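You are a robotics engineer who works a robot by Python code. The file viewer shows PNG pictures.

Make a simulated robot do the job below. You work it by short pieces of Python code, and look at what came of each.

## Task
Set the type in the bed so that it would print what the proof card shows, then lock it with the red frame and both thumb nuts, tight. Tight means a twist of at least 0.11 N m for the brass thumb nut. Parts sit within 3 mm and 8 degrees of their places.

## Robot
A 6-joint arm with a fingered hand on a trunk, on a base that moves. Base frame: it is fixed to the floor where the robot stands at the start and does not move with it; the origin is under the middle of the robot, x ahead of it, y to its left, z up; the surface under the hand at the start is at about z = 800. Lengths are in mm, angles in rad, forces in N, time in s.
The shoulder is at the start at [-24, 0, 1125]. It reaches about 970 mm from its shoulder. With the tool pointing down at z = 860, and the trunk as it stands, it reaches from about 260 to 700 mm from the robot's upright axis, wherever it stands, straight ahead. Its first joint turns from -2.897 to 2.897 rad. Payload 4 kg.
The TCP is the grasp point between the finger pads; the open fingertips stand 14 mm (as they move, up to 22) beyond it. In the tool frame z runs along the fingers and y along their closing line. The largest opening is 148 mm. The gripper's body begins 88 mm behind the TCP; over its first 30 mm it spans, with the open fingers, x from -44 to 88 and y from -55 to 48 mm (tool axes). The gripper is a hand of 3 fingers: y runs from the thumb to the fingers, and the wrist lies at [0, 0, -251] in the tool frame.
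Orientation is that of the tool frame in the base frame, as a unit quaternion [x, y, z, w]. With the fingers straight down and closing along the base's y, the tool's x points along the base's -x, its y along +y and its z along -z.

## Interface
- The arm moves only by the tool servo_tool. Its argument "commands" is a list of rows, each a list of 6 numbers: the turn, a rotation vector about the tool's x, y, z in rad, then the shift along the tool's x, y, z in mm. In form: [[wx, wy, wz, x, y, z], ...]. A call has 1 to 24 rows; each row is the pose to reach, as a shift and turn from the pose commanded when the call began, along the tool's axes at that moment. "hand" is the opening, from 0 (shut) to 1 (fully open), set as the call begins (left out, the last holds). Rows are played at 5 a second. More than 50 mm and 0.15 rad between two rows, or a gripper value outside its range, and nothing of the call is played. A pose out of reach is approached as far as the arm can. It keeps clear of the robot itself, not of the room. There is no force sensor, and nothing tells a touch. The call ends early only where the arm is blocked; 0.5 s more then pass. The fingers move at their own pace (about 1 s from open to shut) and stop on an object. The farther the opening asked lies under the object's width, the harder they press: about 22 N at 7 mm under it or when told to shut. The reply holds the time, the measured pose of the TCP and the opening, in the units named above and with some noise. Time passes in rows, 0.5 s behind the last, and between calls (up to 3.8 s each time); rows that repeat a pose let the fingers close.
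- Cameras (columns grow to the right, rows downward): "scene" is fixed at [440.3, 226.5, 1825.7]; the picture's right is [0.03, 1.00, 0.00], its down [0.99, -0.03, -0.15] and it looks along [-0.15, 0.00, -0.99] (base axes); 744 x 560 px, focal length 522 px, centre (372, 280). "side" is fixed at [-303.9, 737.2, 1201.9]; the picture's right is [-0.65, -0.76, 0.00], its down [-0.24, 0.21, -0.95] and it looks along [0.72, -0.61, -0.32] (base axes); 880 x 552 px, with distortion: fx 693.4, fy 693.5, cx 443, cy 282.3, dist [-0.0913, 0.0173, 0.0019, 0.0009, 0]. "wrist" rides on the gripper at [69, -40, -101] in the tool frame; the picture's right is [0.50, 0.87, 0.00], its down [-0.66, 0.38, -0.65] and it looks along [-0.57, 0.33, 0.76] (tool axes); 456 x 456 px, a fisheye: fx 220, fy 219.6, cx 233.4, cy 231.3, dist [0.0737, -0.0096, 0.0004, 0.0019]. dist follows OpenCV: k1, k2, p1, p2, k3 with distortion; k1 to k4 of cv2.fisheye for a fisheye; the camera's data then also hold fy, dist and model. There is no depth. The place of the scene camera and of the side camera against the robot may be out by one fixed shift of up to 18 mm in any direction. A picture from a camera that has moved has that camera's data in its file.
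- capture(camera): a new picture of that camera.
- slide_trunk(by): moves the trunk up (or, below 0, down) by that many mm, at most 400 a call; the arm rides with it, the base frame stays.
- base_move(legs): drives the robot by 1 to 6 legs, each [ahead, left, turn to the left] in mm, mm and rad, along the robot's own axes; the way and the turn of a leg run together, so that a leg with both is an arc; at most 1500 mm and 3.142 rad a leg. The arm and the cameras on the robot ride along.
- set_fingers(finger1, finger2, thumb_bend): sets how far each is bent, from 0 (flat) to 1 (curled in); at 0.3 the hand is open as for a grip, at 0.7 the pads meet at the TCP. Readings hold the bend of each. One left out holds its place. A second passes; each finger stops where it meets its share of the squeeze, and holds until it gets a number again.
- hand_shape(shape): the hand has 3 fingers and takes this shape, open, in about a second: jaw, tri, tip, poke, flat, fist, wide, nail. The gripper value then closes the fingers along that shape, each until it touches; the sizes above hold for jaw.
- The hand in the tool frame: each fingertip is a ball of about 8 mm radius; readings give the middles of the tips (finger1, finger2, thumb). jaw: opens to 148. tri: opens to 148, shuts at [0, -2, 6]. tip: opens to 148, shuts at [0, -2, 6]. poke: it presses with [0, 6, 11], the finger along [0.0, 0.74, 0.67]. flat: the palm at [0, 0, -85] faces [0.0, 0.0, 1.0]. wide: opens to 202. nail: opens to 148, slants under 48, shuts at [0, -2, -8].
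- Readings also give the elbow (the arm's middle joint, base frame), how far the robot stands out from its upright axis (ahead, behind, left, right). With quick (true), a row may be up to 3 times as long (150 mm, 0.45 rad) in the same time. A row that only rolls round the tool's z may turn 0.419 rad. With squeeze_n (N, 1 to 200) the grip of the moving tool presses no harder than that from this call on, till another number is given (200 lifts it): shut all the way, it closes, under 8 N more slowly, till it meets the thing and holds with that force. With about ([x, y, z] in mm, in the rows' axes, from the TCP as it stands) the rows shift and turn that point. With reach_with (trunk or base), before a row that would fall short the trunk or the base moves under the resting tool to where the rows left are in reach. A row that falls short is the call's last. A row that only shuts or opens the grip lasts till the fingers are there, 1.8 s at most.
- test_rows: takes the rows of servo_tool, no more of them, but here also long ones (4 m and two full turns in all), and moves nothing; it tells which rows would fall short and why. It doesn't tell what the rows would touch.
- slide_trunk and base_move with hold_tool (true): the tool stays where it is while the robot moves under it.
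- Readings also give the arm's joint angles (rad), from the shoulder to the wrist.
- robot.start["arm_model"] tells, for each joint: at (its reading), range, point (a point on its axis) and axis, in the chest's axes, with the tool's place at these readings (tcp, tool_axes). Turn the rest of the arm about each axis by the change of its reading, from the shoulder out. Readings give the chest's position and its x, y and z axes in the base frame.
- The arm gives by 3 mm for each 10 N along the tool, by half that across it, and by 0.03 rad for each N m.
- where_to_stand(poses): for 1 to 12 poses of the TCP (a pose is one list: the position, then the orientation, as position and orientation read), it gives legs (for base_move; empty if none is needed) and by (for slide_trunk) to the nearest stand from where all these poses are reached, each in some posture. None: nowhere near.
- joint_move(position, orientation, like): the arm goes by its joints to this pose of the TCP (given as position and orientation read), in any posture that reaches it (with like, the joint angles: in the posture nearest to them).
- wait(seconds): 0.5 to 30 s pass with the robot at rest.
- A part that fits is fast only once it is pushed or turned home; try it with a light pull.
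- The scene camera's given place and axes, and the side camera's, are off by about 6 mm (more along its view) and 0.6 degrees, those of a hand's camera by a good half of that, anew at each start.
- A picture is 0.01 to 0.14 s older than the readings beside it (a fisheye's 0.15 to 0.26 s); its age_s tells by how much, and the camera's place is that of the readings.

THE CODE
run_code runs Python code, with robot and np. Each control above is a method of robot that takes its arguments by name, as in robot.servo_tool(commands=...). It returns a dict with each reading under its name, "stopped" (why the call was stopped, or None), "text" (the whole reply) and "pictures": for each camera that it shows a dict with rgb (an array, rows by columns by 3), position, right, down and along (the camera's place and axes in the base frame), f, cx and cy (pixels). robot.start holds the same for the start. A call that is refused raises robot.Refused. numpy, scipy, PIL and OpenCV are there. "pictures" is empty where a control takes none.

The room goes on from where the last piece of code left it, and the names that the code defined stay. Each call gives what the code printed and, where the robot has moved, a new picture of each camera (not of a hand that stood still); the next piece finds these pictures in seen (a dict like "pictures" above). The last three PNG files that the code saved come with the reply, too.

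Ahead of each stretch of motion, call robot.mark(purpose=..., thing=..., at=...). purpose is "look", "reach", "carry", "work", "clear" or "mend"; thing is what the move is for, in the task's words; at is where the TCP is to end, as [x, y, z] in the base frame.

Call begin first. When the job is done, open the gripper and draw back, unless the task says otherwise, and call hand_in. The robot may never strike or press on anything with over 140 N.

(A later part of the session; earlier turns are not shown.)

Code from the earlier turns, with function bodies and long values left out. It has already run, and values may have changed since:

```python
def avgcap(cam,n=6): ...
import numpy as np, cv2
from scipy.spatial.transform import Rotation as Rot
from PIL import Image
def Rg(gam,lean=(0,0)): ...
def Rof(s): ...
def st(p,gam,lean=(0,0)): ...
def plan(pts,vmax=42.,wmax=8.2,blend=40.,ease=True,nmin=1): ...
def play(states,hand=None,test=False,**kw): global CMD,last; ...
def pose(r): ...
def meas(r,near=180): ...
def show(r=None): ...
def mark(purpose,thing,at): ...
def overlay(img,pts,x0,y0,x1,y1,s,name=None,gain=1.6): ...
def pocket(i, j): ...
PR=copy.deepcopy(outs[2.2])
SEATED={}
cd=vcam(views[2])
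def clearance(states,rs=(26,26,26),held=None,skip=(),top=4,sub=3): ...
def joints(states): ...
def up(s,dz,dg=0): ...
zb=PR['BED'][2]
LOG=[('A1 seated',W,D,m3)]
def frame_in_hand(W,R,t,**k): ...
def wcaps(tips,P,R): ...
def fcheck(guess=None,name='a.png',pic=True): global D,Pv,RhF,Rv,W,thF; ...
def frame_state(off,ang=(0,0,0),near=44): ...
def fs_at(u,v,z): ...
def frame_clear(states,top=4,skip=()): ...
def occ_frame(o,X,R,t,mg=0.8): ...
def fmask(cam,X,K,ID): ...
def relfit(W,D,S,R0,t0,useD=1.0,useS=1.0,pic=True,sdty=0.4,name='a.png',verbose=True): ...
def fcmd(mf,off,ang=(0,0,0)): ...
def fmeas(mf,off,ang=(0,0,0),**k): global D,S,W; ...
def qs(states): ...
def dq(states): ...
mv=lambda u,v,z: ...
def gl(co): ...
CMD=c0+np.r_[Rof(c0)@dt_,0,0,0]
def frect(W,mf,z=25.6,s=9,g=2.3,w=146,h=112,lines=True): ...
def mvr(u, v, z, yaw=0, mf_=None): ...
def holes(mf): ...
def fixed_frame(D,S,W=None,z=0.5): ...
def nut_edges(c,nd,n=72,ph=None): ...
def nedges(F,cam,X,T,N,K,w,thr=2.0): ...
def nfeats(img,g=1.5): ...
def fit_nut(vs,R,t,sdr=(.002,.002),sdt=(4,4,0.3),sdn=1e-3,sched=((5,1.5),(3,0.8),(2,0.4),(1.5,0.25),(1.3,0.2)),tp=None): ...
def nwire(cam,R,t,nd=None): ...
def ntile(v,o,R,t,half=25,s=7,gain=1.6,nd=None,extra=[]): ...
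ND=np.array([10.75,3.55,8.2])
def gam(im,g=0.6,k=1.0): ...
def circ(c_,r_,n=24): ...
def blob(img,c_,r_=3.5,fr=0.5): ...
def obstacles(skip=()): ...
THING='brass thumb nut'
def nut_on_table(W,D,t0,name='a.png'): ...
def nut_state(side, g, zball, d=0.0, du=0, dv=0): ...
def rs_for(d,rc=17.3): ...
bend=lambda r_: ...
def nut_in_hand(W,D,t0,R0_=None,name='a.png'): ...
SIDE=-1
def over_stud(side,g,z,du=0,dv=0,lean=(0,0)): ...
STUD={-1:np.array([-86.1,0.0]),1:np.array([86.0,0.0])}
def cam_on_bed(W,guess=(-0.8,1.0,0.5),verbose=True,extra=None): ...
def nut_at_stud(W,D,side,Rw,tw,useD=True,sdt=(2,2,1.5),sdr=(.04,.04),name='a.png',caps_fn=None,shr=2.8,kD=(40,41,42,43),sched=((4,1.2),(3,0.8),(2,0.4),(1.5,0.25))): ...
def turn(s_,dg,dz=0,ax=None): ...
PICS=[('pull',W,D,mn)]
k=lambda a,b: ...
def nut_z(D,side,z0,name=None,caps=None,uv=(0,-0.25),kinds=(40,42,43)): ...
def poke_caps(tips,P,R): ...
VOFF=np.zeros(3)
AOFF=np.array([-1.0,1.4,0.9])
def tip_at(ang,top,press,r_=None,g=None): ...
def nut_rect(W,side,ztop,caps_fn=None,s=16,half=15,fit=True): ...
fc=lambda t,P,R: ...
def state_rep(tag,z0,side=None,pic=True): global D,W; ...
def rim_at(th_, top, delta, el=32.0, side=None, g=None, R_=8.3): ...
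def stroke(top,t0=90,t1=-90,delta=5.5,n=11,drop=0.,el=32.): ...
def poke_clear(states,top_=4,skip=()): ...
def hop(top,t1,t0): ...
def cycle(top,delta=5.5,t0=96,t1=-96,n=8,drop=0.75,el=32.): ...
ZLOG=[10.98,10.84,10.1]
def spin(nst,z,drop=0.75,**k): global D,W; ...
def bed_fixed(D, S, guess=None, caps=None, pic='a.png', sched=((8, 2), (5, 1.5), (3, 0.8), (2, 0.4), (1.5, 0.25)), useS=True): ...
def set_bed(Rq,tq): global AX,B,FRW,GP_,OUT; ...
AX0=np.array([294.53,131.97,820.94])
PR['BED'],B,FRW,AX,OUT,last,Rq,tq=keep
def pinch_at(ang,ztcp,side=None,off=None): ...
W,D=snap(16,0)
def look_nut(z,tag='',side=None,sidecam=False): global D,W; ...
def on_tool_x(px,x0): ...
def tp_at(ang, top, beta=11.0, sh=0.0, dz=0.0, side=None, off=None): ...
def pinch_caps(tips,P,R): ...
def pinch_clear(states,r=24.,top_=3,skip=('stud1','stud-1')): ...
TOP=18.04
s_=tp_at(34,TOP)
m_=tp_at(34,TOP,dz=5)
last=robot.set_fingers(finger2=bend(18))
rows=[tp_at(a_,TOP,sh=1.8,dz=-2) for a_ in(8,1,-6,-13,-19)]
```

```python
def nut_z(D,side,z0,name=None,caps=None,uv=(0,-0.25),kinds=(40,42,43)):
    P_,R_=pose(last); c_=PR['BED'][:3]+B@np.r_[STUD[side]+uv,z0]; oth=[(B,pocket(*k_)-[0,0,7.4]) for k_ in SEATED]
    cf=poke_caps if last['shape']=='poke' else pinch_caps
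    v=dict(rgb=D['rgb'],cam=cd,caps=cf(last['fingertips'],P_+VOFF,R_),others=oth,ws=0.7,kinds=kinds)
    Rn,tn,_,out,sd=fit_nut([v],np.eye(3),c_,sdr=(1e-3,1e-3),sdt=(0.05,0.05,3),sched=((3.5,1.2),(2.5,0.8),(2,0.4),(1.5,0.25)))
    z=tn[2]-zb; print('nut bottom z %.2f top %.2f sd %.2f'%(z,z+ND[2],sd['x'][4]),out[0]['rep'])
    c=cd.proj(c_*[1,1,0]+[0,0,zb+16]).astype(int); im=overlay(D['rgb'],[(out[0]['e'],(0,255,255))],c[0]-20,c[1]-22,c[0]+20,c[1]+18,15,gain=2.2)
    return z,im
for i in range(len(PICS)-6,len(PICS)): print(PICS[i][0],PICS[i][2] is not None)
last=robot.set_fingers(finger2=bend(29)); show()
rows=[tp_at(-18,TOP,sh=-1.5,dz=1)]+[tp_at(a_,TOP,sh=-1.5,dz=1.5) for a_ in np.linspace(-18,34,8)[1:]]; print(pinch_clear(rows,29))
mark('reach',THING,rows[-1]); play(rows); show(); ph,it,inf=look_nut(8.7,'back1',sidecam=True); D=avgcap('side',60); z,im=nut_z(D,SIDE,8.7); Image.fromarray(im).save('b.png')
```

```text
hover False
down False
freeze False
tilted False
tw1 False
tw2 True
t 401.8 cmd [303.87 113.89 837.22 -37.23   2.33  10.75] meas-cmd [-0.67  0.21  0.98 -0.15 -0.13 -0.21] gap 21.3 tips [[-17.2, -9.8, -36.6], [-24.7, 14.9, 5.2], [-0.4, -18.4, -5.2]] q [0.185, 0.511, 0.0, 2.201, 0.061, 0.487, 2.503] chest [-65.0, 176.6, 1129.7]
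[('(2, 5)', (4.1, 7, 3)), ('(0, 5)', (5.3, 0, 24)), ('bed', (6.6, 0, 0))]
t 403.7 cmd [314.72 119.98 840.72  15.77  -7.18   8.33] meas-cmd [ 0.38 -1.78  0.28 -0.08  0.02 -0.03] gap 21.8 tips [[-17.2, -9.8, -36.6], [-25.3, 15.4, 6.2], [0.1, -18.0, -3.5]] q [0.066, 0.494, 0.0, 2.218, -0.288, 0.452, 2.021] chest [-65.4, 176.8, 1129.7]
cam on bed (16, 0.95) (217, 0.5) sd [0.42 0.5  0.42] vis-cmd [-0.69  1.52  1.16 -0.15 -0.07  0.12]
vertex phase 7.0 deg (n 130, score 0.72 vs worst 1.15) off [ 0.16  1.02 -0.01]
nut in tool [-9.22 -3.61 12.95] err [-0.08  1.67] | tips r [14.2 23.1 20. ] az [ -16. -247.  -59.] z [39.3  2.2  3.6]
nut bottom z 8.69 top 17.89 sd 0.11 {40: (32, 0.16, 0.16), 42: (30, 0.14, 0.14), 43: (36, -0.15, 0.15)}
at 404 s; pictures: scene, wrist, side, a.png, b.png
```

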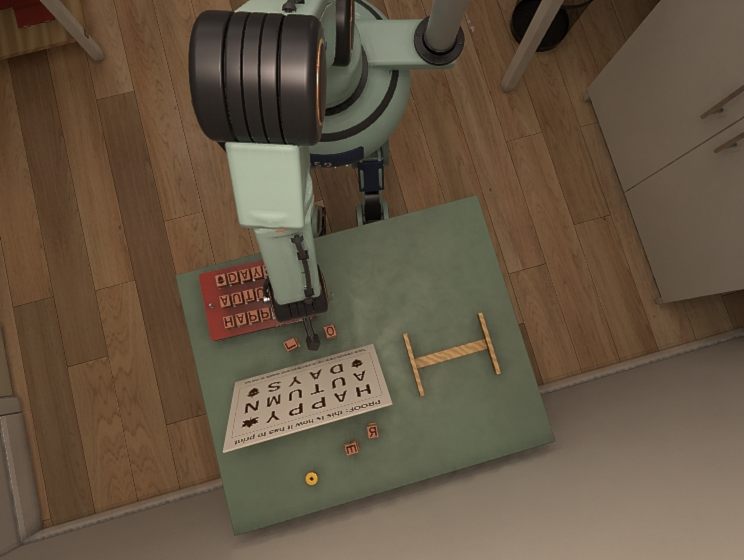

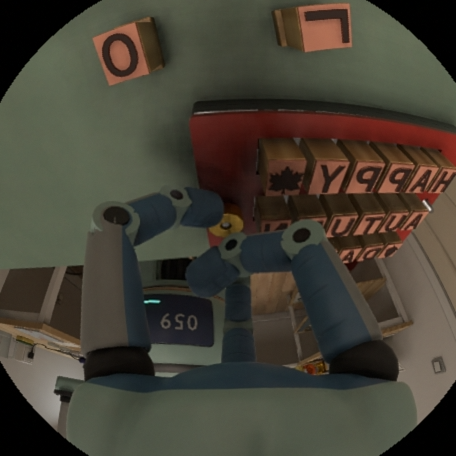

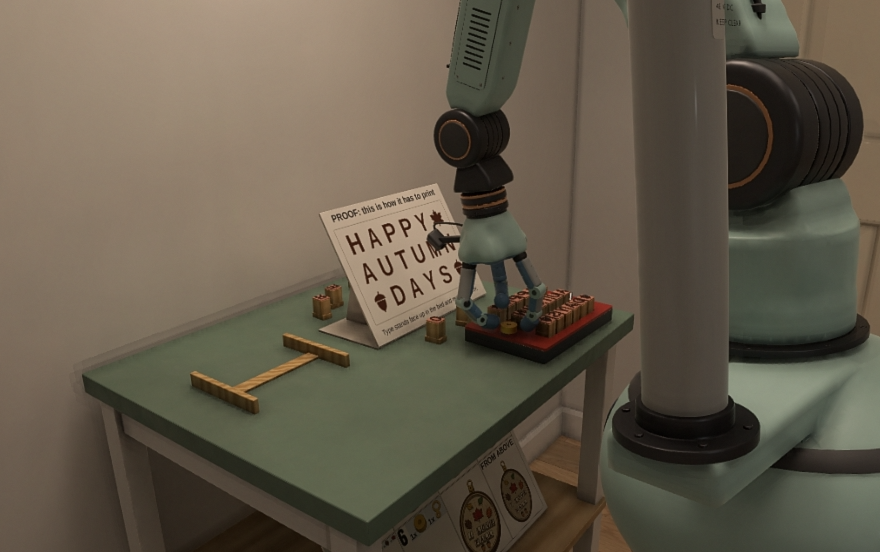

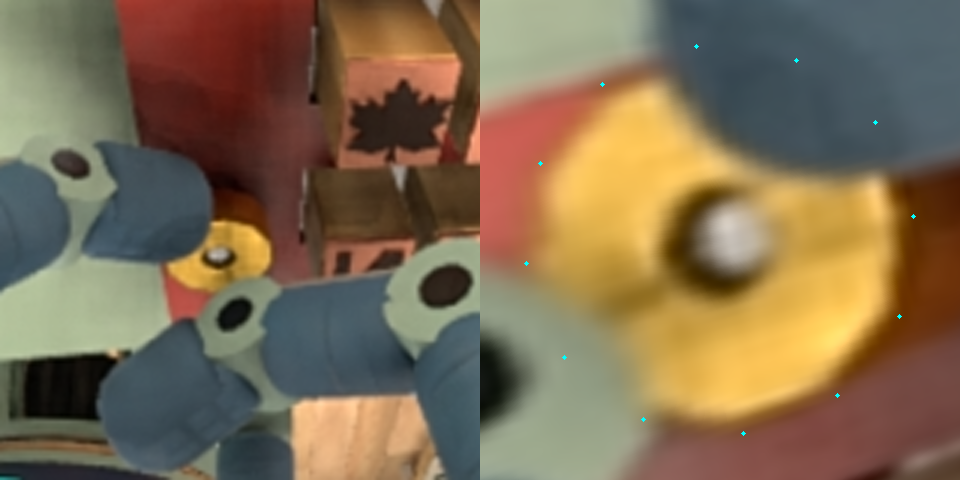

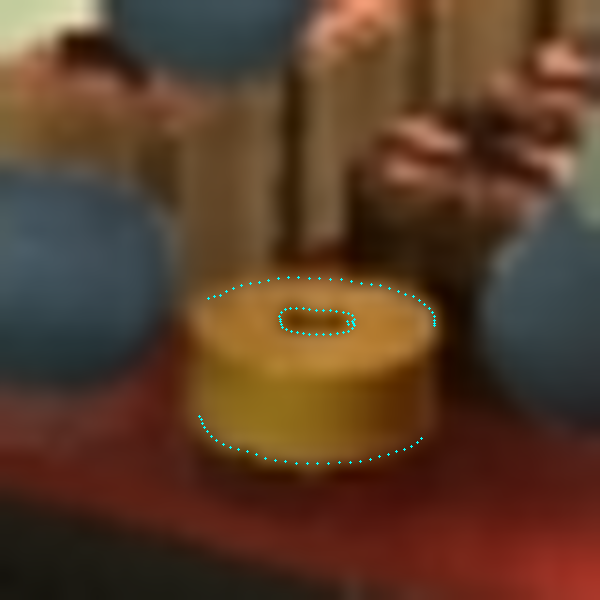

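```python
for i,ax,z0 in((1,AX0,10.8),(2,AX0,10.8),(3,AX0,10.0),(4,AX0,9.1),(6,np.array([303.,131.64,zb]),8.9),(7,AX,8.84),(len(PICS)-1,AX,8.7)):
    p=PICS[i]; rd=p[3]; P_,R_=pose(rd); cf=poke_caps if rd['shape']=='poke' else pinch_caps
    v=dict(rgb=p[2]['rgb'],cam=cd,caps=cf(rd['fingertips'],P_,R_),ws=0.7,kinds=(40,42,44))
    Rn,tn,_,out,sd=fit_nut([v],np.eye(3),ax+[0,0,z0],sdr=(.08,.08),sdt=(0.5,0.5,2),sched=((3.5,1.2),(2.5,0.8),(2,0.4),(1.5,0.25)))
    vd=(cd.t-ax)*[1,1,0]; vd/=np.linalg.norm(vd); rt=np.cross([0,0,1.],vd)
    print(p[0],'tilt right %.1f toward cam %.1f'%(np.degrees(Rn[:,2]@rt),np.degrees(Rn[:,2]@vd)),'off',(tn-ax)@np.c_[rt,vd,[0,0,1.]],np.degrees(sd['x'][:2]),out[0]['rep'])
FG2=np.array([-25.3,15.4,6.2]); TH=np.array([0,-18.3,-3.8])
def roll_pose(side,beta=15.,ga=-35.):
    g=(OUT[side]-120+ga) if side<0 else (OUT[side]+240+ga); ch=Rg(g)@(FG2-TH); e=np.r_[ch[:2],0]/np.hypot(*ch[:2]); w=np.cross([0,0,1.],e)*beta; return g,w[:2]
def ball_at(th_,r_,z_,side=None,**k):
    side=SIDE if side is None else side; g,w=roll_pose(side,**k); a_=np.radians(OUT[side]+th_); ax=PR['BED'][:3]+B@np.r_[STUD[side],0]
    return st(ax+[r_*np.cos(a_),r_*np.sin(a_),z_]-Rg(g,w)@FG2-AOFF,g,w)
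for ga in(-20,-35,-50):
  for top in(17.9,13.6):
    rows=[ball_at(t_,12.3+2*np.cos(np.radians(t_)),top+8,ga=ga) for t_ in range(0,360,30)]
    rows2=[ball_at(t_,16.8,top+5.9,ga=ga) for t_ in range(-120,121,30)]
    print(ga,top,pinch_clear(rows,29.6),pinch_clear(rows2,29.6,2),joints(rows))
```

```text
turn1 tilt right -0.9 toward cam 0.3 off [-0.03  0.01 10.87] [2.47 2.51] {40: (4, -0.03, 0.08), 42: (35, -0.02, 0.06), 44: (14, -0.24, 0.24)}
lifted tilt right -0.6 toward cam -1.2 off [-0.1   0.01 10.68] [1.42 2.1 ] {40: (12, 0.07, 0.07), 42: (35, 0.01, 0.05), 44: (12, -0.22, 0.22)}
stroke1 tilt right -1.4 toward cam -1.5 off [-0.09 -0.   10.22] [1.27 1.79] {40: (19, -0.0, 0.04), 42: (35, 0.01, 0.07), 44: (14, -0.15, 0.15)}
spin tilt right -1.3 toward cam -1.6 off [ 0.32 -0.01  9.13] [1.29 1.67] {40: (22, 0.07, 0.12), 42: (35, 0.04, 0.06), 44: (12, 0.01, 0.06)}
dragged tilt right -0.7 toward cam -0.7 off [-0.45 -0.    8.82] [1.88 1.63] {40: (25, 0.06, 0.07), 42: (20, 0.02, 0.02), 44: (7, -0.09, 0.11)}
free1 tilt right -0.4 toward cam -1.2 off [-0.2  -0.04  8.77] [1.24 1.25] {40: (37, 0.09, 0.09), 42: (35, 0.07, 0.11), 44: (14, 0.17, 0.17)}
back1 tilt right -0.1 toward cam -1.3 off [-0.06 -0.03  8.59] [1.27 1.29] {40: (32, 0.03, 0.04), 42: (30, 0.06, 0.11), 44: (14, 0.3, 0.3)}
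-20 17.9 [('(1, 5)', (2.5, 6, 0)), ('(0, 5)', (12.2, 8, 21)), ('bed', (13.5, 11, 0))] [('(1, 5)', (4.9, 8, 0)), ('(0, 5)', (10.1, 0, 21))] j4 2.45..2.53 j5 -0.11..0.19 j6 -0.13..-0.08 j7 2.45..2.67 err 0.0
-20 13.6 [('(1, 5)', (2.5, 6, 0)), ('(0, 5)', (7.9, 8, 21)), ('bed', (9.2, 11, 0))] [('(1, 5)', (4.9, 8, 0)), ('(0, 5)', (5.8, 0, 21))] j4 2.45..2.53 j5 -0.10..0.17 j6 -0.15..-0.09 j7 2.47..2.66 err 0.0
-35 17.9 [('(1, 5)', (2.3, 6, 0)), ('(0, 5)', (12.2, 9, 21)), ('bed', (13.5, 11, 0))] [('(1, 5)', (4.8, 8, 0)), ('(0, 5)', (10.1, 1, 21))] j4 2.45..2.53 j5 0.58..0.95 j6 -0.14..-0.10 j7 1.95..2.28 err 0.0
-35 13.6 [('(1, 5)', (2.3, 6, 0)), ('(0, 5)', (7.9, 9, 21)), ('bed', (9.2, 11, 0))] [('(1, 5)', (4.8, 8, 0)), ('(0, 5)', (5.8, 1, 21))] j4 2.45..2.53 j5 0.53..0.86 j6 -0.15..-0.11 j7 2.04..2.34 err 0.0
-50 17.9 [('(1, 5)', (2.2, 6, 0)), ('(0, 5)', (12.2, 10, 21)), ('(0, 4)', (12.6, 7, 21))] [('(1, 5)', (4.6, 8, 0)), ('(0, 5)', (10.1, 2, 21))] j4 2.45..2.52 j5 1.13..1.46 j6 -0.17..-0.15 j7 1.72..2.04 err 0.0
-50 13.6 [('(1, 5)', (2.2, 6, 0)), ('(0, 5)', (7.9, 10, 21)), ('(0, 4)', (8.4, 7, 21))] [('(1, 5)', (4.6, 8, 0)), ('(0, 5)', (5.8, 2, 21))] j4 2.44..2.52 j5 1.05..1.38 j6 -0.18..-0.15 j7 1.80..2.11 err 0.0
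at 404 s; pictures: none, as the robot has not moved
```

```python
RJ=45.; TJ=np.array([0,-RJ,5.8]); TAZ={-1:-25.,1:0.}; BETA=17.
def j_pose(side):
    az=OUT[side]+TAZ[side]; g=az-60 if side<0 else az+300; e=np.array([np.cos(np.radians(az)),np.sin(np.radians(az)),0]); return g,(np.cross([0,0,1.],e)*BETA)[:2]
def ball_at(th_,r_,z_,side=None):
    side=SIDE if side is None else side; g,w=j_pose(side); a_=np.radians(OUT[side]+th_); ax=PR['BED'][:3]+B@np.r_[STUD[side],0]
    return st(ax+[r_*np.cos(a_),r_*np.sin(a_),z_]-Rg(g,w)@TJ-AOFF,g,w)
def orb(th_,top,dz,r0=12.0,r1=1.8):
    r_=r0+r1*np.cos(np.radians(th_)); return ball_at(th_,r_,top+np.sqrt(8.3**2-max(0,r_-10.9)**2)-dz)
for top in(17.9,13.5):
    rows=[orb(t_,top,1.5) for t_ in range(0,360,30)]; print(clearance(rows,(RJ,)*3,skip=['stud1','stud-1'],sub=1),joints(rows))
TOP=17.89; h_=orb(60,TOP,-12); m_=up(CMD,22); m_[:2]+=0.1*(h_-CMD)[:2]
p1=[up(CMD,6),up(CMD,15),m_]; p2=list(plan([m_,up(m_+(h_-m_)*0.5,8),h_],vmax=9,wmax=3,blend=20))
print(np.round(p1+p2,1),joints(p1+p2)); print(pinch_clear(p1,29.6),clearance(p2,(RJ,)*3,skip=['stud1','stud-1']))
mark('reach',THING,orb(60,TOP,0)); play(p1); play(p2+[h_],hand=(RJ-8)/74.); show(); print(last['shape'])
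```

```text
[('(1, 5)', (0.8, 6.0, 38)), ('(1, 3)', (8.9, 1.0, 0)), ('(1, 4)', (8.9, 0.0, 0)), ('(2, 5)', (9.1, 10.0, 19))] j4 2.31..2.39 j5 -0.81..-0.73 j6 0.39..0.43 j7 2.43..2.53 err 0.0
[('(1, 5)', (0.8, 6.0, 38)), ('(1, 3)', (4.5, 1.0, 0)), ('(1, 4)', (4.5, 0.0, 0)), ('(2, 5)', (4.7, 10.0, 19))] j4 2.31..2.39 j5 -0.84..-0.75 j6 0.39..0.43 j7 2.45..2.55 err 0.0
[[314.7 120.  846.7  15.8  -7.2   8.3]
 [314.7 120.  855.7  15.8  -7.2   8.3]
 [311.5 116.8 862.7  15.8  -7.2   8.3]
 [309.2 114.5 865.1  15.9  -7.9   8. ]
 [304.7 110.1 869.7  16.   -9.4   7.3]
 [299.9 105.4 873.9  16.2 -10.9   6.6]
 [294.7 100.2 876.6  16.4 -12.6   5.8]
 [289.1  94.7 877.2  16.5 -14.4   4.9]
 [284.6  90.2 876.8  16.7 -15.8   4.2]
 [282.4  88.  876.7  16.8 -16.5   3.9]] j4 2.22..2.39 j5 -0.75..-0.27 j6 0.43..0.49 j7 1.99..2.46 err 0.0
[('(2, 5)', (5.6, 0, 1)), ('(1, 5)', (7.5, 0, 0)), ('bed', (13.2, 0, 0))] [('(0, 4)', (4.2, 0.0, 0)), ('(0, 5)', (8.7, 0.0, 0)), ('(0, 3)', (11.9, 0.0, 0)), ('(2, 5)', (12.5, 0.0, 19))]
t 406.4 cmd [282.38  88.03 876.69  16.77 -16.55   3.89] meas-cmd [-0.48 -0.73 -0.49 -0.25  0.18 -0.22] gap 73.5 tips [[39.5, 22.1, 5.6], [-38.0, 21.7, 5.6], [0.0, -45.0, 5.6]] q [0.054, 0.347, 0.0, 2.395, -0.752, 0.419, 2.466] chest [-65.4, 176.6, 1129.7]
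jaw
at 406 s; pictures: scene, wrist, side
```

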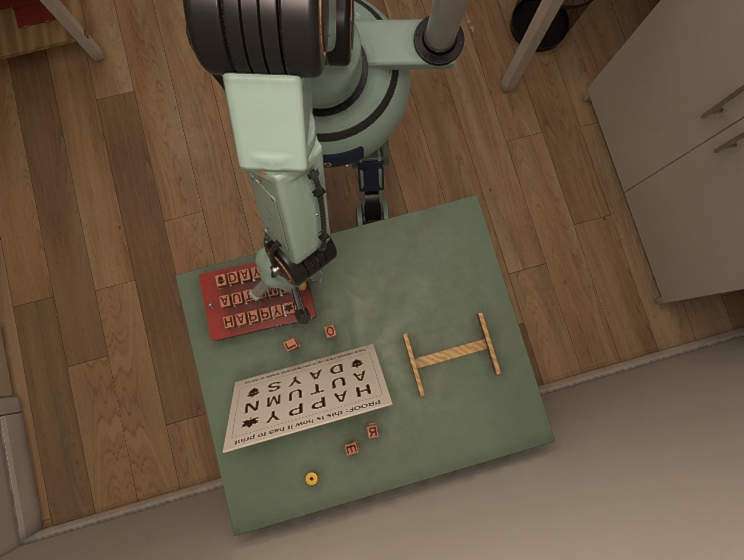

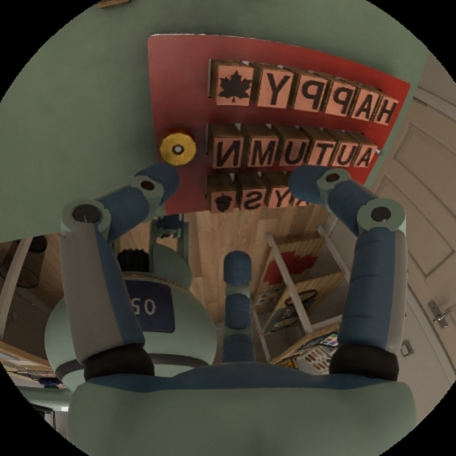

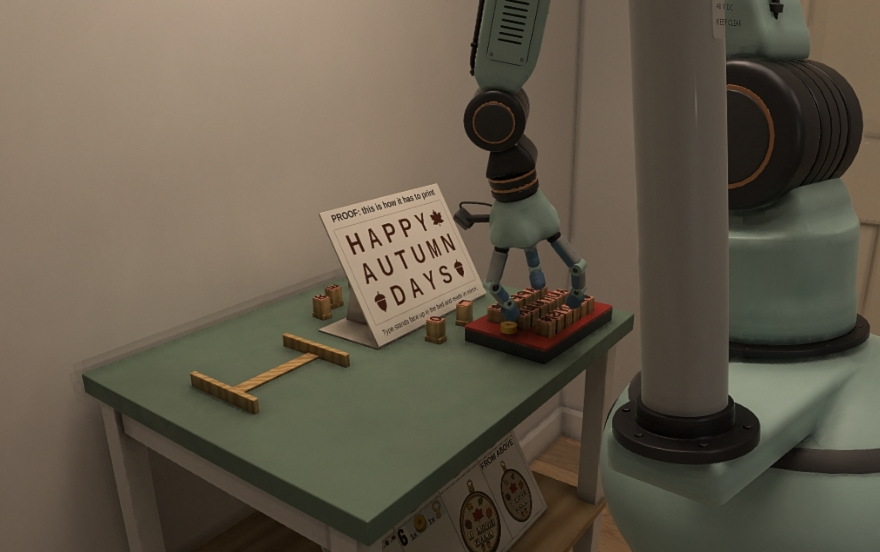

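```python
def jcaps(tips,P,R):
    f_=lambda q:P+R@np.array(q,float); caps=[]
    for i,t in enumerate(tips):
        t=np.array(t,float); e=np.array([[0.866,0.5,0],[-0.866,0.5,0],[0,-1,0]][i]); r=t@e; sl=np.radians(np.interp(r,[8,18.7,26,37,82],[58,50,42,28,-8])); k=49+(r-18.7)*0.53
        q1=t+e*20.5*np.sin(sl)-[0,0,20.5*np.cos(sl)]; q2=e*k+[0,0,-39]; caps+=[(f_(t),f_(q1),9.8),(f_(q1),f_(q2),11.5),(f_(q2),f_(e*39+[0,0,-86]),13.5)]
    return caps+[(P+R@np.array([0,0,-135.]),P+R@np.array([0,0,-400.]),60.)]
_hooked=pinch_caps
def pinch_caps(tips,P,R): return _hooked(tips,P,R) if min(t[2] for t in tips)<-8 else jcaps(tips,P,R)
def check(z0,tag,wrist=True):
    global W,D
    if wrist: ph,it,inf=look_nut(z0,tag)
    D=avgcap('side',30); Ra,ta=bed_fixed(D,None,FRW,caps=pinch_caps(last['fingertips'],*pose(last)),pic=None,useS=False,sched=((6,2),(4,1.2),(3,0.8),(2,0.4),(1.5,0.25)))
    if np.linalg.norm((ta-FRW[1])[:2])>0.7 or abs(np.degrees(Rot.from_matrix(FRW[0].T@Ra).as_rotvec()[2]))>0.4: print('BED MOVED'); set_bed(Ra,ta)
    z,im=nut_z(D,SIDE,z0); ZLOG.append(z); Image.fromarray(im).save('b.png'); return z
z=check(8.7,'hoverJ')
```

```text
cam on bed (194, 0.54) (890, 0.18) sd [0.16 0.19 0.13] vis-cmd [ 1.65  2.85  0.73 -0.12  0.79  0.14]
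vertex phase 2.5 deg (n 188, score 0.22 vs worst 0.89) off [ 0.18  0.65 -0.01]
nut in tool [ 11.39 -50.18  35.09] err [ 20.52 -44.91] | tips r [67.4 78.1 11.7] az [-180. -244.   49.] z [39.2 39.5 20.6]
frame moved [ 8.2   3.26 -0.02] turned -2.29 sd [0.28 0.14] [{300: (25, -0.21, 0.24), 301: (18, -0.01, 0.06), 310: (82, -0.0, 0.04), 311: (42, -0.02, 0.08)}]
nut bottom z 8.75 top 17.95 sd 0.11 {40: (37, 0.12, 0.17), 42: (35, 0.14, 0.14), 43: (36, -0.08, 0.11)}
at 406 s; pictures: a.png, b.png
```

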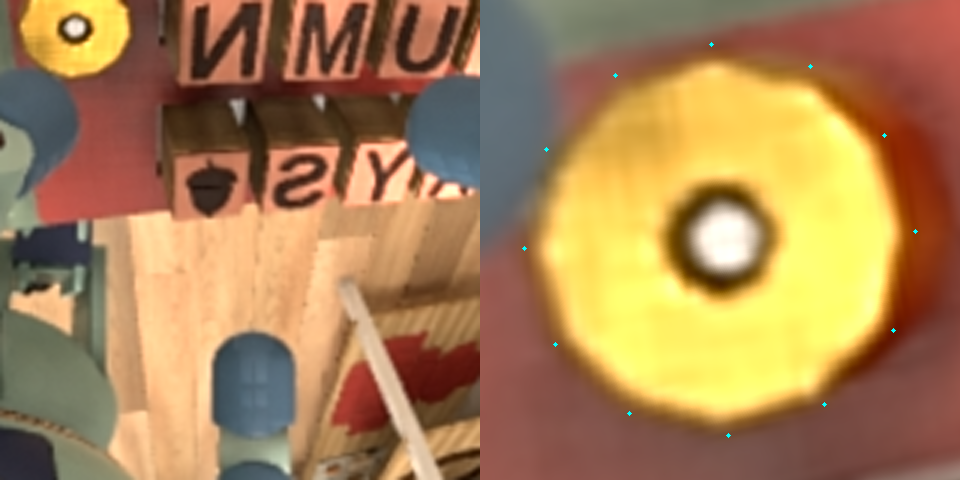

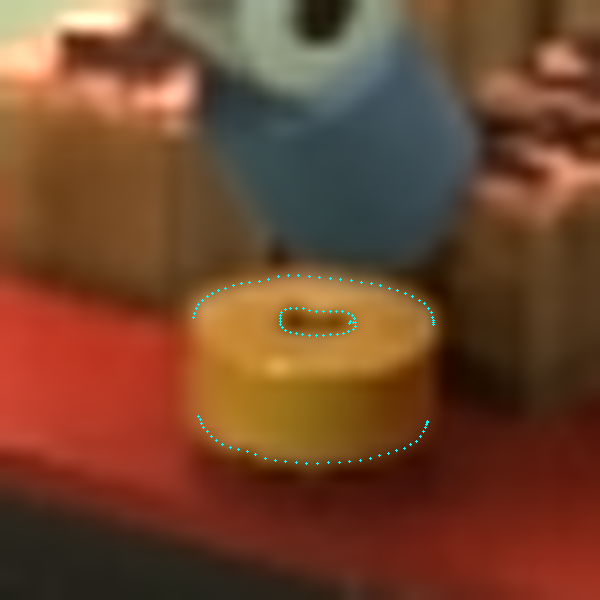

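```python
AOFF=np.array([0.5,2.0,1.0]); TOP=8.72+ND[2]; THJ=60.
def wind(deg,top,dz=5.5,step=30.,pre=()):
    global THJ
    n=int(np.ceil(deg/step)); rows=list(pre)+[orb(THJ-deg*(i+1)/n,top-1.05*deg/360*(i+1)/n,dz) for i in range(n)]; THJ-=deg
    mark('work',THING,rows[-1]); play(rows); show()
wind(480,TOP,pre=[orb(60,TOP,-5),orb(60,TOP,1),orb(60,TOP,5.5)])
z=check(7.4,'wind1')
```

```text
t 410.7 cmd [302.76  91.99 857.72  16.77 -16.55   3.89] meas-cmd [-0.86 -1.09 -0.52 -0.12  0.31 -0.25] gap 85.1 tips [[39.5, 22.1, 5.6], [-39.0, 22.1, 5.6], [-0.2, -55.8, 6.7]] q [0.04, 0.429, 0.0, 2.33, -0.766, 0.412, 2.496] chest [-65.2, 176.7, 1129.6]
cam on bed (26, 0.71) (237, 0.55) sd [0.37 0.46 0.26] vis-cmd [-2.73  3.07  2.05 -0.51  0.32 -0.03]
vertex phase 26.5 deg (n 27, score 1.85 vs worst 2.20) off [-0.46 -2.42  0.  ]
nut in tool [ -6.71 -37.57  21.53] err [  2.43 -32.29] | tips r [70.  61.7 22.7] az [-164. -237.  -42.] z [23.3 23.1 -0.2]
frame moved [ 8.28 -2.52 -0.  ] turned 1.24 sd [0.31 0.13] [{300: (15, -0.16, 0.2), 301: (20, -0.04, 0.04), 310: (88, -0.01, 0.05), 311: (32, -0.04, 0.11)}]
BED MOVED
bed [315.35  39.95 820.94  15.31] AX [292.29 122.85 820.94] check 0.00011616676188607345
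nut bottom z 7.74 top 16.94 sd 0.13 {40: (36, 0.13, 0.14), 42: (36, 0.26, 0.26), 43: (29, 0.15, 0.73)}
at 411 s; pictures: scene, wrist, side, a.png, b.png
```

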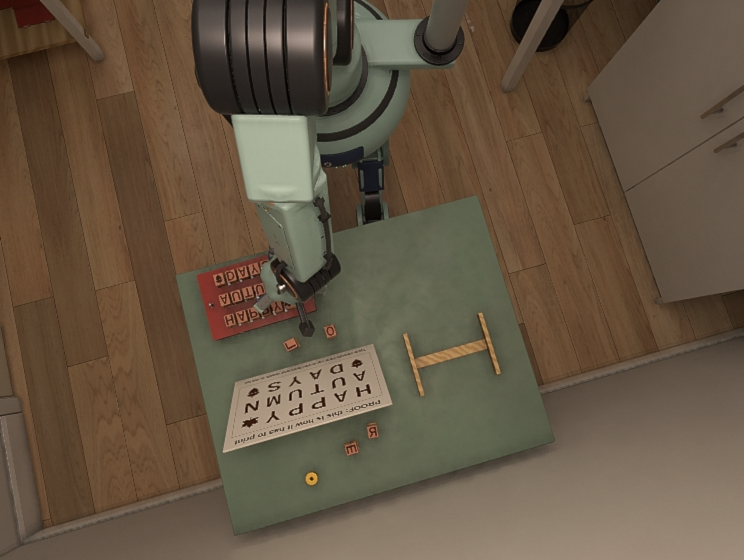

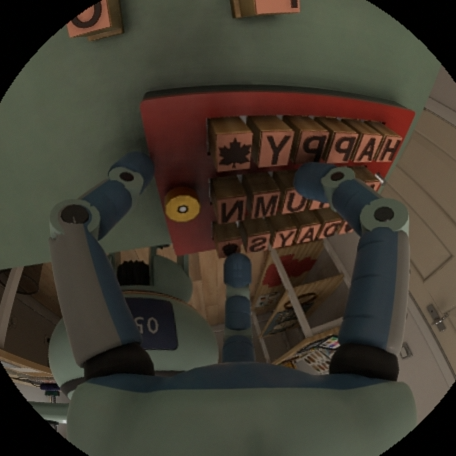

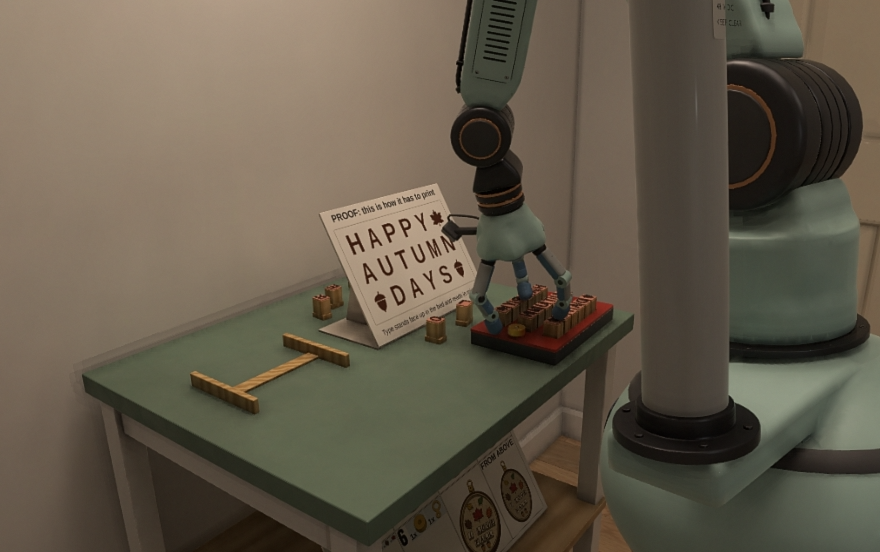

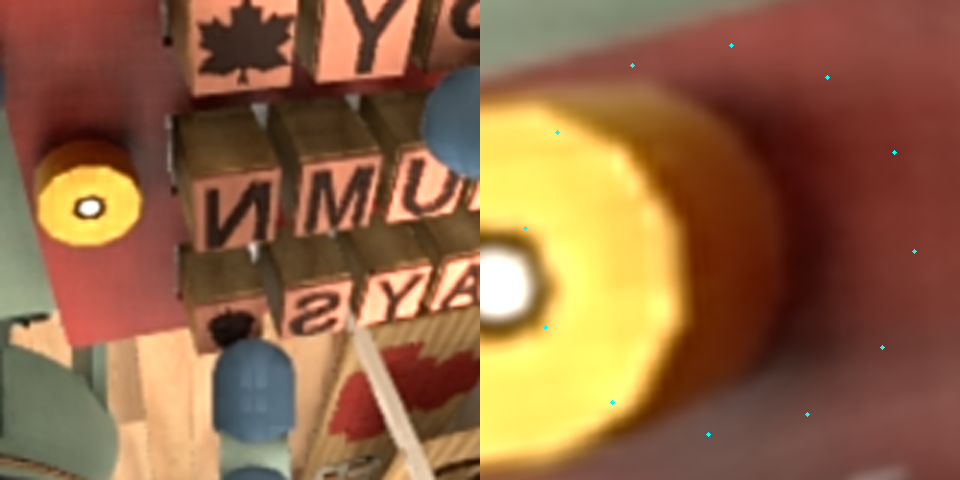

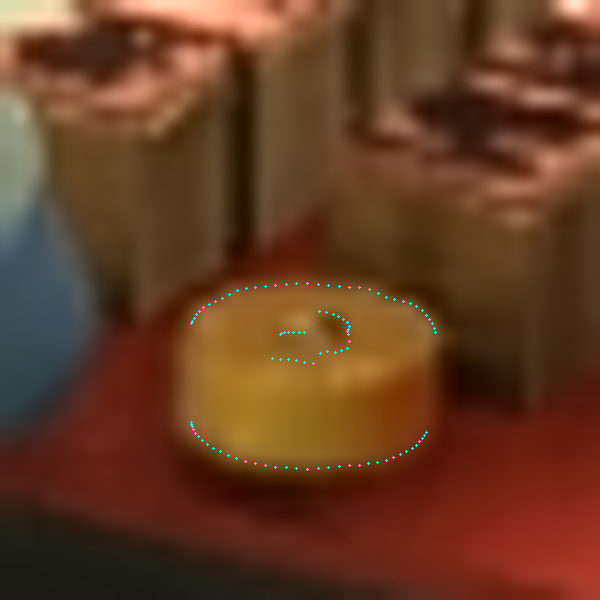

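```python
S=avgcap('scene',12); Rq,tq=bed_fixed(D,S,FRW,caps=jcaps(last['fingertips'],*pose(last)),pic=None,sched=((4,1.5),(3,1.0),(3,0.8),(2,0.4),(1.5,0.25))); set_bed(Rq,tq)
ph,it,inf=look_nut(7.74,'slipped'); z,im=nut_z(D:=avgcap('side',30),SIDE,7.7); TOP=z+ND[2]
def orb(th_,top,dz,r0=11.2,r1=1.0,lift=0.):
    r_=r0+r1*np.cos(np.radians(th_)); return ball_at(th_,r_,top+np.sqrt(8.3**2-max(0,r_-10.9)**2)-dz)
THJ=-60.; h_=orb(THJ,TOP,-7); p1=[up(CMD,7),up(CMD,15)]; p2=[p1[-1]+(h_-p1[-1])*f for f in(0.3,0.7,1,1)]
print(np.round(p1+p2,1),clearance(p2,(RJ,)*3,skip=['stud1','stud-1']))
mark('mend',THING,h_); play(p1); play(p2,hand=(RJ-8)/74.,squeeze_n=200); show(); ph,it,inf=look_nut(z,'hover2')
```

```text
frame moved [ 8.25 -2.57  0.  ] turned 1.24 sd [0.14 0.09] [{300: (15, -0.18, 0.22), 301: (20, -0.04, 0.04), 310: (88, 0.01, 0.05), 311: (32, -0.03, 0.1)}, {301: (63, -0.01, 0.05), 310: (92, 0.03, 0.04)}]
bed [315.29  39.96 820.94  15.31] AX [292.24 122.86 820.94] check 0.00011265886327083332
cam on bed (164, 0.23) (842, 0.24) sd [0.16 0.16 0.09] vis-cmd [-0.15  2.34 -1.29 -0.18 -0.07 -0.14]
vertex phase 18.5 deg (n 204, score 0.15 vs worst 0.82) off [ 0.25  0.13 -0.02]
nut in tool [-16.55 -32.21  19.11] err [ -7.41 -26.94] | tips r [73.7 53.  30.9] az [-159. -234.  -61.] z [19.8 19.5 -4.2]
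nut bottom z 7.76 top 16.96 sd 0.13 {40: (36, 0.12, 0.12), 42: (36, 0.24, 0.24), 43: (29, 0.15, 0.71)}
[[302.8  92.  864.7  16.8 -16.5   3.9]
 [302.8  92.  872.7  16.8 -16.5   3.9]
 [299.8  90.9 872.2  17.8 -16.6   3.6]
 [295.9  89.5 871.4  19.2 -16.7   3.2]
 [293.   88.4 870.9  20.3 -16.8   2.9]
 [293.   88.4 870.9  20.3 -16.8   2.9]] [('(2, 5)', (17.0, 3.0, 19)), ('(1, 5)', (17.1, 3.0, 38)), ('(2, 4)', (17.5, 2.0, 19)), ('(1, 3)', (17.5, 2.0, 0))]
t 412.5 cmd [293.    88.43 870.86  20.31 -16.76   2.86] meas-cmd [-1.1   0.07  0.14  0.07  0.24 -0.32] gap 74.2 tips [[39.5, 22.1, 5.6], [-39.0, 22.1, 5.6], [0.1, -45.9, 5.7]] q [0.049, 0.372, 0.0, 2.377, -0.796, 0.403, 2.449] chest [-65.6, 176.6, 1129.7]
cam on bed (87, 0.67) (862, 0.2) sd [0.18 0.22 0.13] vis-cmd [ 1.69  2.45  0.11 -0.76 -0.15 -0.1 ]
vertex phase 19.0 deg (n 101, score 0.30 vs worst 0.83) off [-0.19 -0.07 -0.  ]
nut in tool [ -8.59 -42.2   31.17] err [  0.55 -36.93] | tips r [72.1 62.  14. ] az [-164. -235.  -63.] z [34.5 34.  14.1]
at 413 s; pictures: scene, wrist, side, a.png
```

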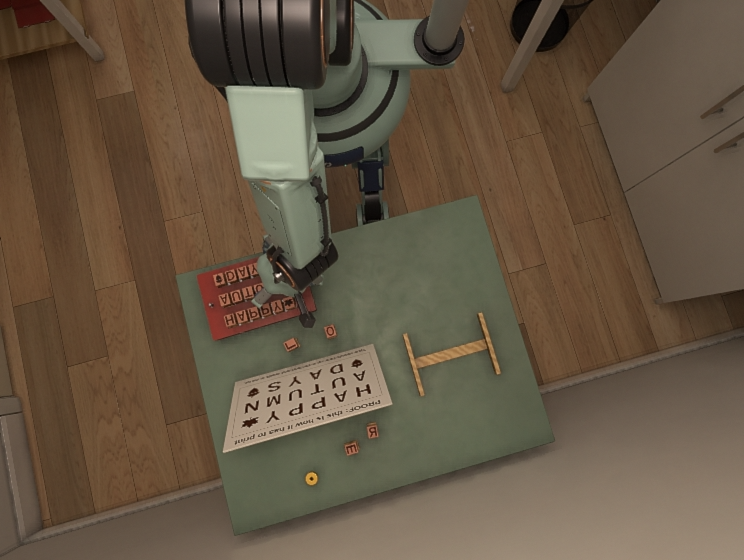

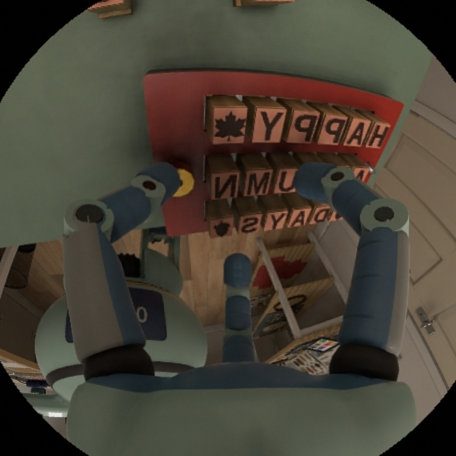

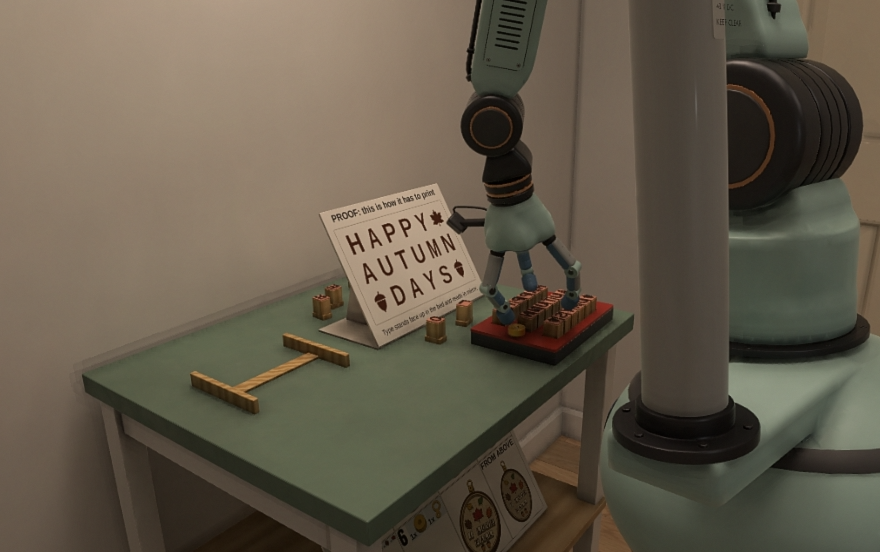

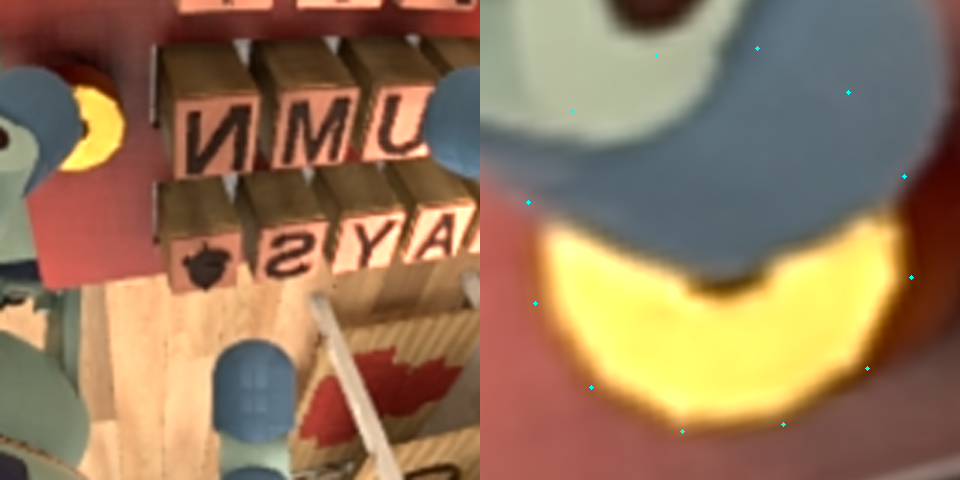

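```python
AOFF=np.array([1.0,2.5,0.3]); TJ=np.array([0,-45.7,5.7])
wind(360,TOP,dz=4.5,pre=[orb(THJ,TOP,-1),orb(THJ,TOP,4.0)])
z=check(6.8,'wind2')
```

```text
t 415.8 cmd [292.39  87.24 859.12  20.31 -16.76   2.86] meas-cmd [-4.29  0.06  2.88  0.89  1.03 -0.38] gap 77.5 tips [[39.5, 22.1, 5.6], [-39.0, 22.1, 5.6], [0.1, -49.0, 4.7]] q [0.063, 0.394, 0.0, 2.386, -0.819, 0.368, 2.449] chest [-67.0, 177.3, 1130.0]
cam on bed (51, 0.45) (491, 0.29) sd [0.21 0.27 0.19] vis-cmd [-1.19  4.45  2.93  2.08  0.63 -0.27]
vertex phase 5.0 deg (n 85, score 0.54 vs worst 0.91) off [ 1.13  2.07 -0.  ]
nut in tool [ -0.53 -39.21  24.27] err [  8.61 -33.93] | tips r [67.  65.8 14.9] az [-166. -238.  -26.] z [25.7 26.2  6.8]
frame moved [ 8.17  0.17 -0.  ] turned -0.58 sd [0.29 0.14] [{300: (27, -0.16, 0.23), 301: (16, -0.04, 0.05), 310: (79, -0.03, 0.06), 311: (40, -0.03, 0.09)}]
BED MOVED
bed [317.94  40.7  820.94  13.49] AX [297.53 124.3  820.94] check 8.172834385956882e-05
nut bottom z 7.23 top 16.43 sd 0.17 {40: (12, -0.06, 0.07), 42: (35, -0.0, 0.13)}
at 416 s; pictures: scene, wrist, side, a.png, b.png
```

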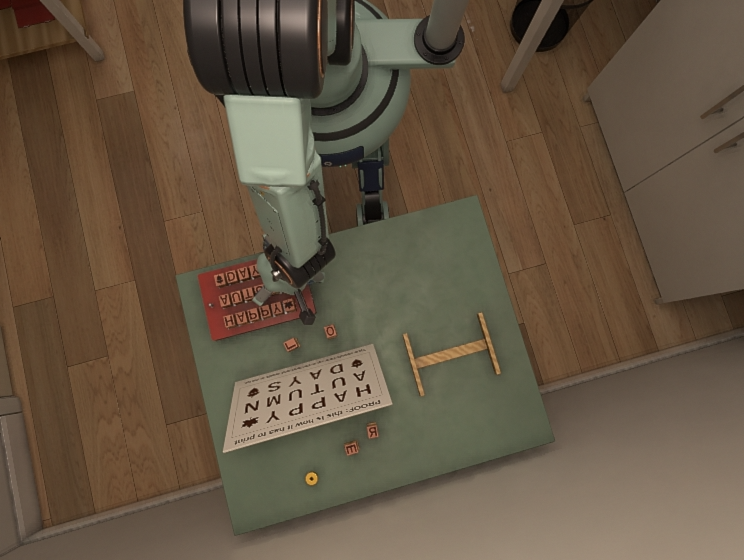

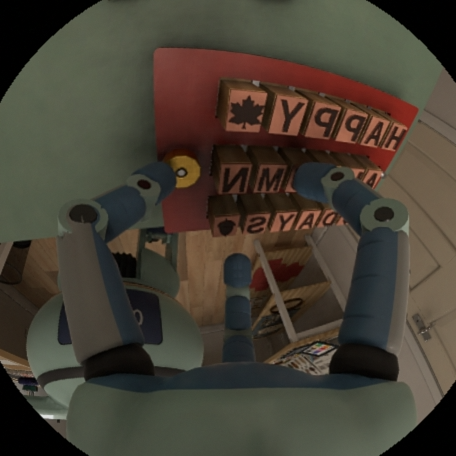

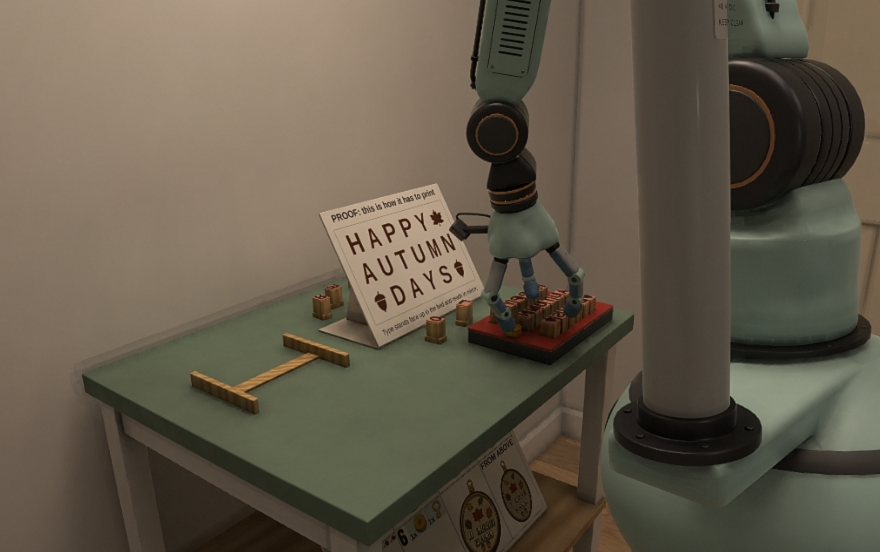

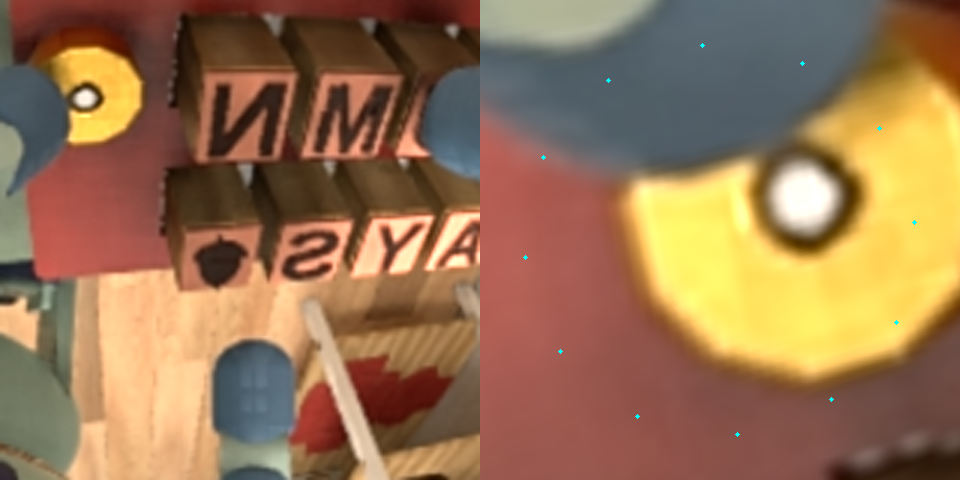

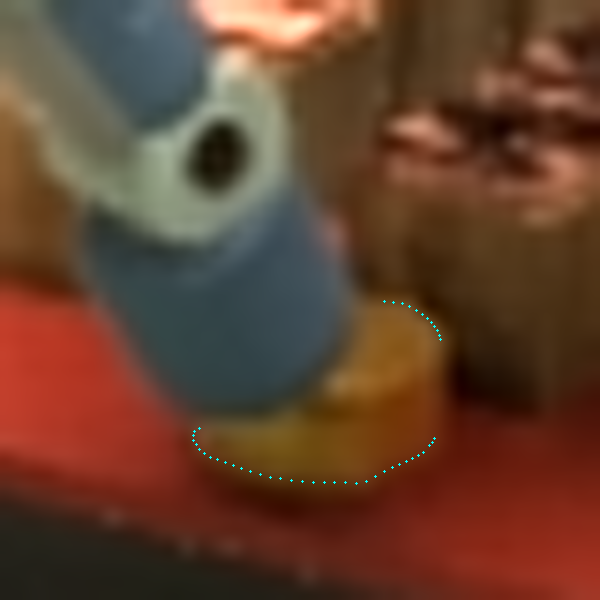

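```python
S=avgcap('scene',12); D=avgcap('side',40); Rq,tq=bed_fixed(D,S,FRW,caps=jcaps(last['fingertips'],*pose(last)),pic=None,sched=((4,1.5),(3,1.0),(3,0.8),(2,0.4),(1.5,0.25))); set_bed(Rq,tq)
ph,it,inf=look_nut(7.23,'held'); z,im=nut_z(D:=avgcap('side',30),SIDE,7.2)
ball=inf['P']+inf['R']@np.array(last['fingertips'][2]); print('ball rel',(ball-inf['tn']-[0,0,ND[2]])@B)
bc=CMD[:3]+AOFF+Rof(CMD)@TJ; print('commanded ball rel',(bc-inf['tn']-[0,0,ND[2]])@B)
for s_,r_ in LOG[-9:]:
    m_=meas(r_,s_[3])-s_; print(r_['clock'],m_[:3]@B,m_[3:],r_['chest position'],r_['chest axes'][0],r_['fingertips'][2])
```

```text
frame moved [ 8.37  0.17 -0.01] turned -0.59 sd [0.13 0.1 ] [{300: (27, -0.16, 0.22), 301: (16, 0.01, 0.04), 310: (79, -0.03, 0.05), 311: (40, -0.09, 0.1)}, {301: (63, 0.0, 0.04), 310: (86, 0.0, 0.04), 311: (16, 0.26, 0.29)}]
bed [317.99  40.51 820.94  13.48] AX [297.59 124.11 820.94] check 9.157825408006776e-05
cam on bed (77, 0.62) (857, 0.21) sd [0.16 0.18 0.11] vis-cmd [-4.34  3.9   2.81  0.58  0.58 -0.12]
vertex phase 29.5 deg (n 129, score 0.10 vs worst 0.78) off [-0.16  0.52 -0.01]
nut in tool [  4.69 -42.54  22.66] err [ 13.83 -37.27] | tips r [67.  71.9 12.2] az [-171. -240.   -1.] z [25.3 25.5  6.2]
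nut bottom z 7.14 top 16.34 sd 0.17 {40: (12, -0.03, 0.05), 42: (36, -0.01, 0.15)}
ball rel [-12.15   0.13   6.21]
commanded ball rel [-6.05  3.93  3.25]
399.4 [ 1.07  0.02 -0.22] [ 0.12  0.43 -0.46] [-65.4, 176.6, 1129.7] [0.9912, -0.0016, -0.1323] [0.0, -18.7, -4.3]
400.8 [ 0.88 -0.59 -1.02] [-0.25 -0.13 -0.22] [-65.1, 176.6, 1129.7] [0.9912, -0.0016, -0.1325] [0.1, -19.1, -5.6]
403.7 [ 1.82 -0.04  0.28] [-0.08  0.02 -0.03] [-65.4, 176.8, 1129.7] [0.9912, -0.0016, -0.1322] [0.1, -18.0, -3.5]
404.7 [ 0.86  0.22 -0.72] [-0.19  0.12 -0.15] [-65.5, 176.5, 1129.7] [0.9912, -0.0015, -0.1322] [0.1, -18.0, -3.5]
406.4 [ 0.59 -0.64 -0.49] [-0.25  0.18 -0.22] [-65.4, 176.6, 1129.7] [0.9912, -0.0016, -0.1322] [0.0, -45.0, 5.6]
410.7 [ 0.86 -1.09 -0.52] [-0.12  0.31 -0.25] [-65.2, 176.7, 1129.6] [0.9912, -0.0014, -0.1324] [-0.2, -55.8, 6.7]
411.6 [ 0.9  -0.48  0.18] [-0.36  0.19 -0.2 ] [-65.5, 176.6, 1129.7] [0.9912, -0.0016, -0.1322] [0.1, -45.9, 5.7]
412.5 [-0.32 -1.06  0.14] [ 0.07  0.24 -0.32] [-65.6, 176.6, 1129.7] [0.9912, -0.0016, -0.1321] [0.1, -45.9, 5.7]
415.8 [-1.05 -4.16  2.88] [ 0.89  1.03 -0.38] [-67.0, 177.3, 1130.0] [0.9914, -0.0015, -0.1308] [0.1, -49.0, 4.7]
at 416 s; pictures: a.png
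```

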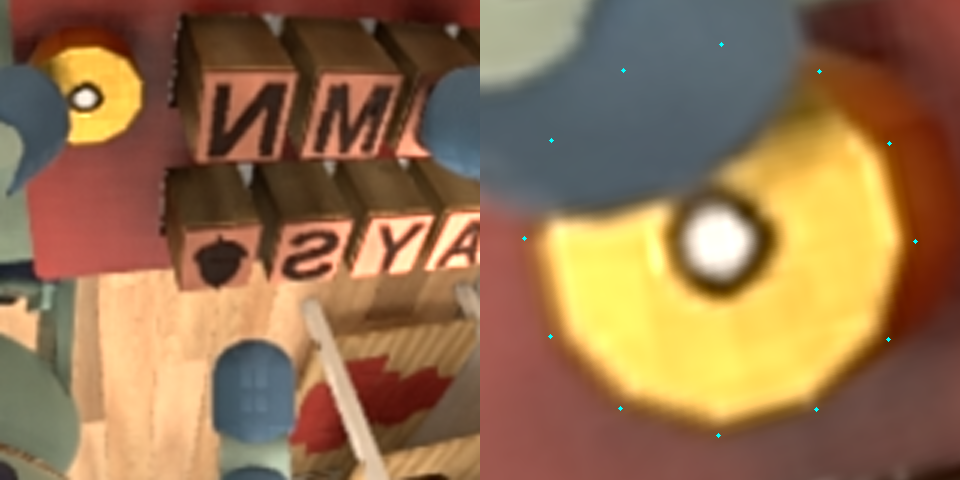

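```python
for s_,r_ in LOG:
    if r_['clock'] in(357.8,359.6,363.3,369.1,374.7,376.7): print(r_['clock'],(meas(r_,s_[3])-s_),r_['chest position'])
def tri_geom(DN,rc=18.9):
    rf=DN*0.5+np.sqrt(rc**2-0.75*DN**2); return rf,rc-DN
def tri_at(ang,zball,DN=7.5,beta=0.,side=None):
    side=SIDE if side is None else side; az=OUT[side]+ang; g=az-60 if side<0 else az+300; e=np.array([np.cos(np.radians(az)),np.sin(np.radians(az)),0]); w=(np.cross([0,0,1.],e)*beta)[:2]
    ax=PR['BED'][:3]+B@np.r_[STUD[side],0]; return st(ax+[0,0,zball]-Rg(g,w)@[0,DN,6.]-AOFF,g,w)
def clr(states,rs,top=2):
    return [(n,v[0]) for n,v in clearance([np.r_[s[:3]+AOFF,s[3:]] for s in states],rs,skip=['stud1','stud-1'],sub=1,top=top)]
for DN_,be,zb_ in((7,0,18),(9,0,18),(7,8,18),(9,8,18),(7,12,18.5),(9,12,18.5),(8,10,19)):
    rf,rt_=tri_geom(DN_); print(DN_,be,zb_,round(rf,1),round(rt_,1),[clr([tri_at(a_,zb_,DN_,be)],(rf,rf,rt_),1) for a_ in(0,8,12,16)],clr([tri_at(10,zb_,DN_,be)],(rf+3.5,rf+3.5,rt_+4),2),joints([tri_at(a_,zb_,DN_,be) for a_ in(12,-12)]))
```

```text
Traceback (most recent call last):
  File "code263", line 1, in <module>
    for s_,r_ in LOG:
        ^^^^^
ValueError: too many values to unpack (expected 2)
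at 416 s; pictures: none, as the robot has not moved
```

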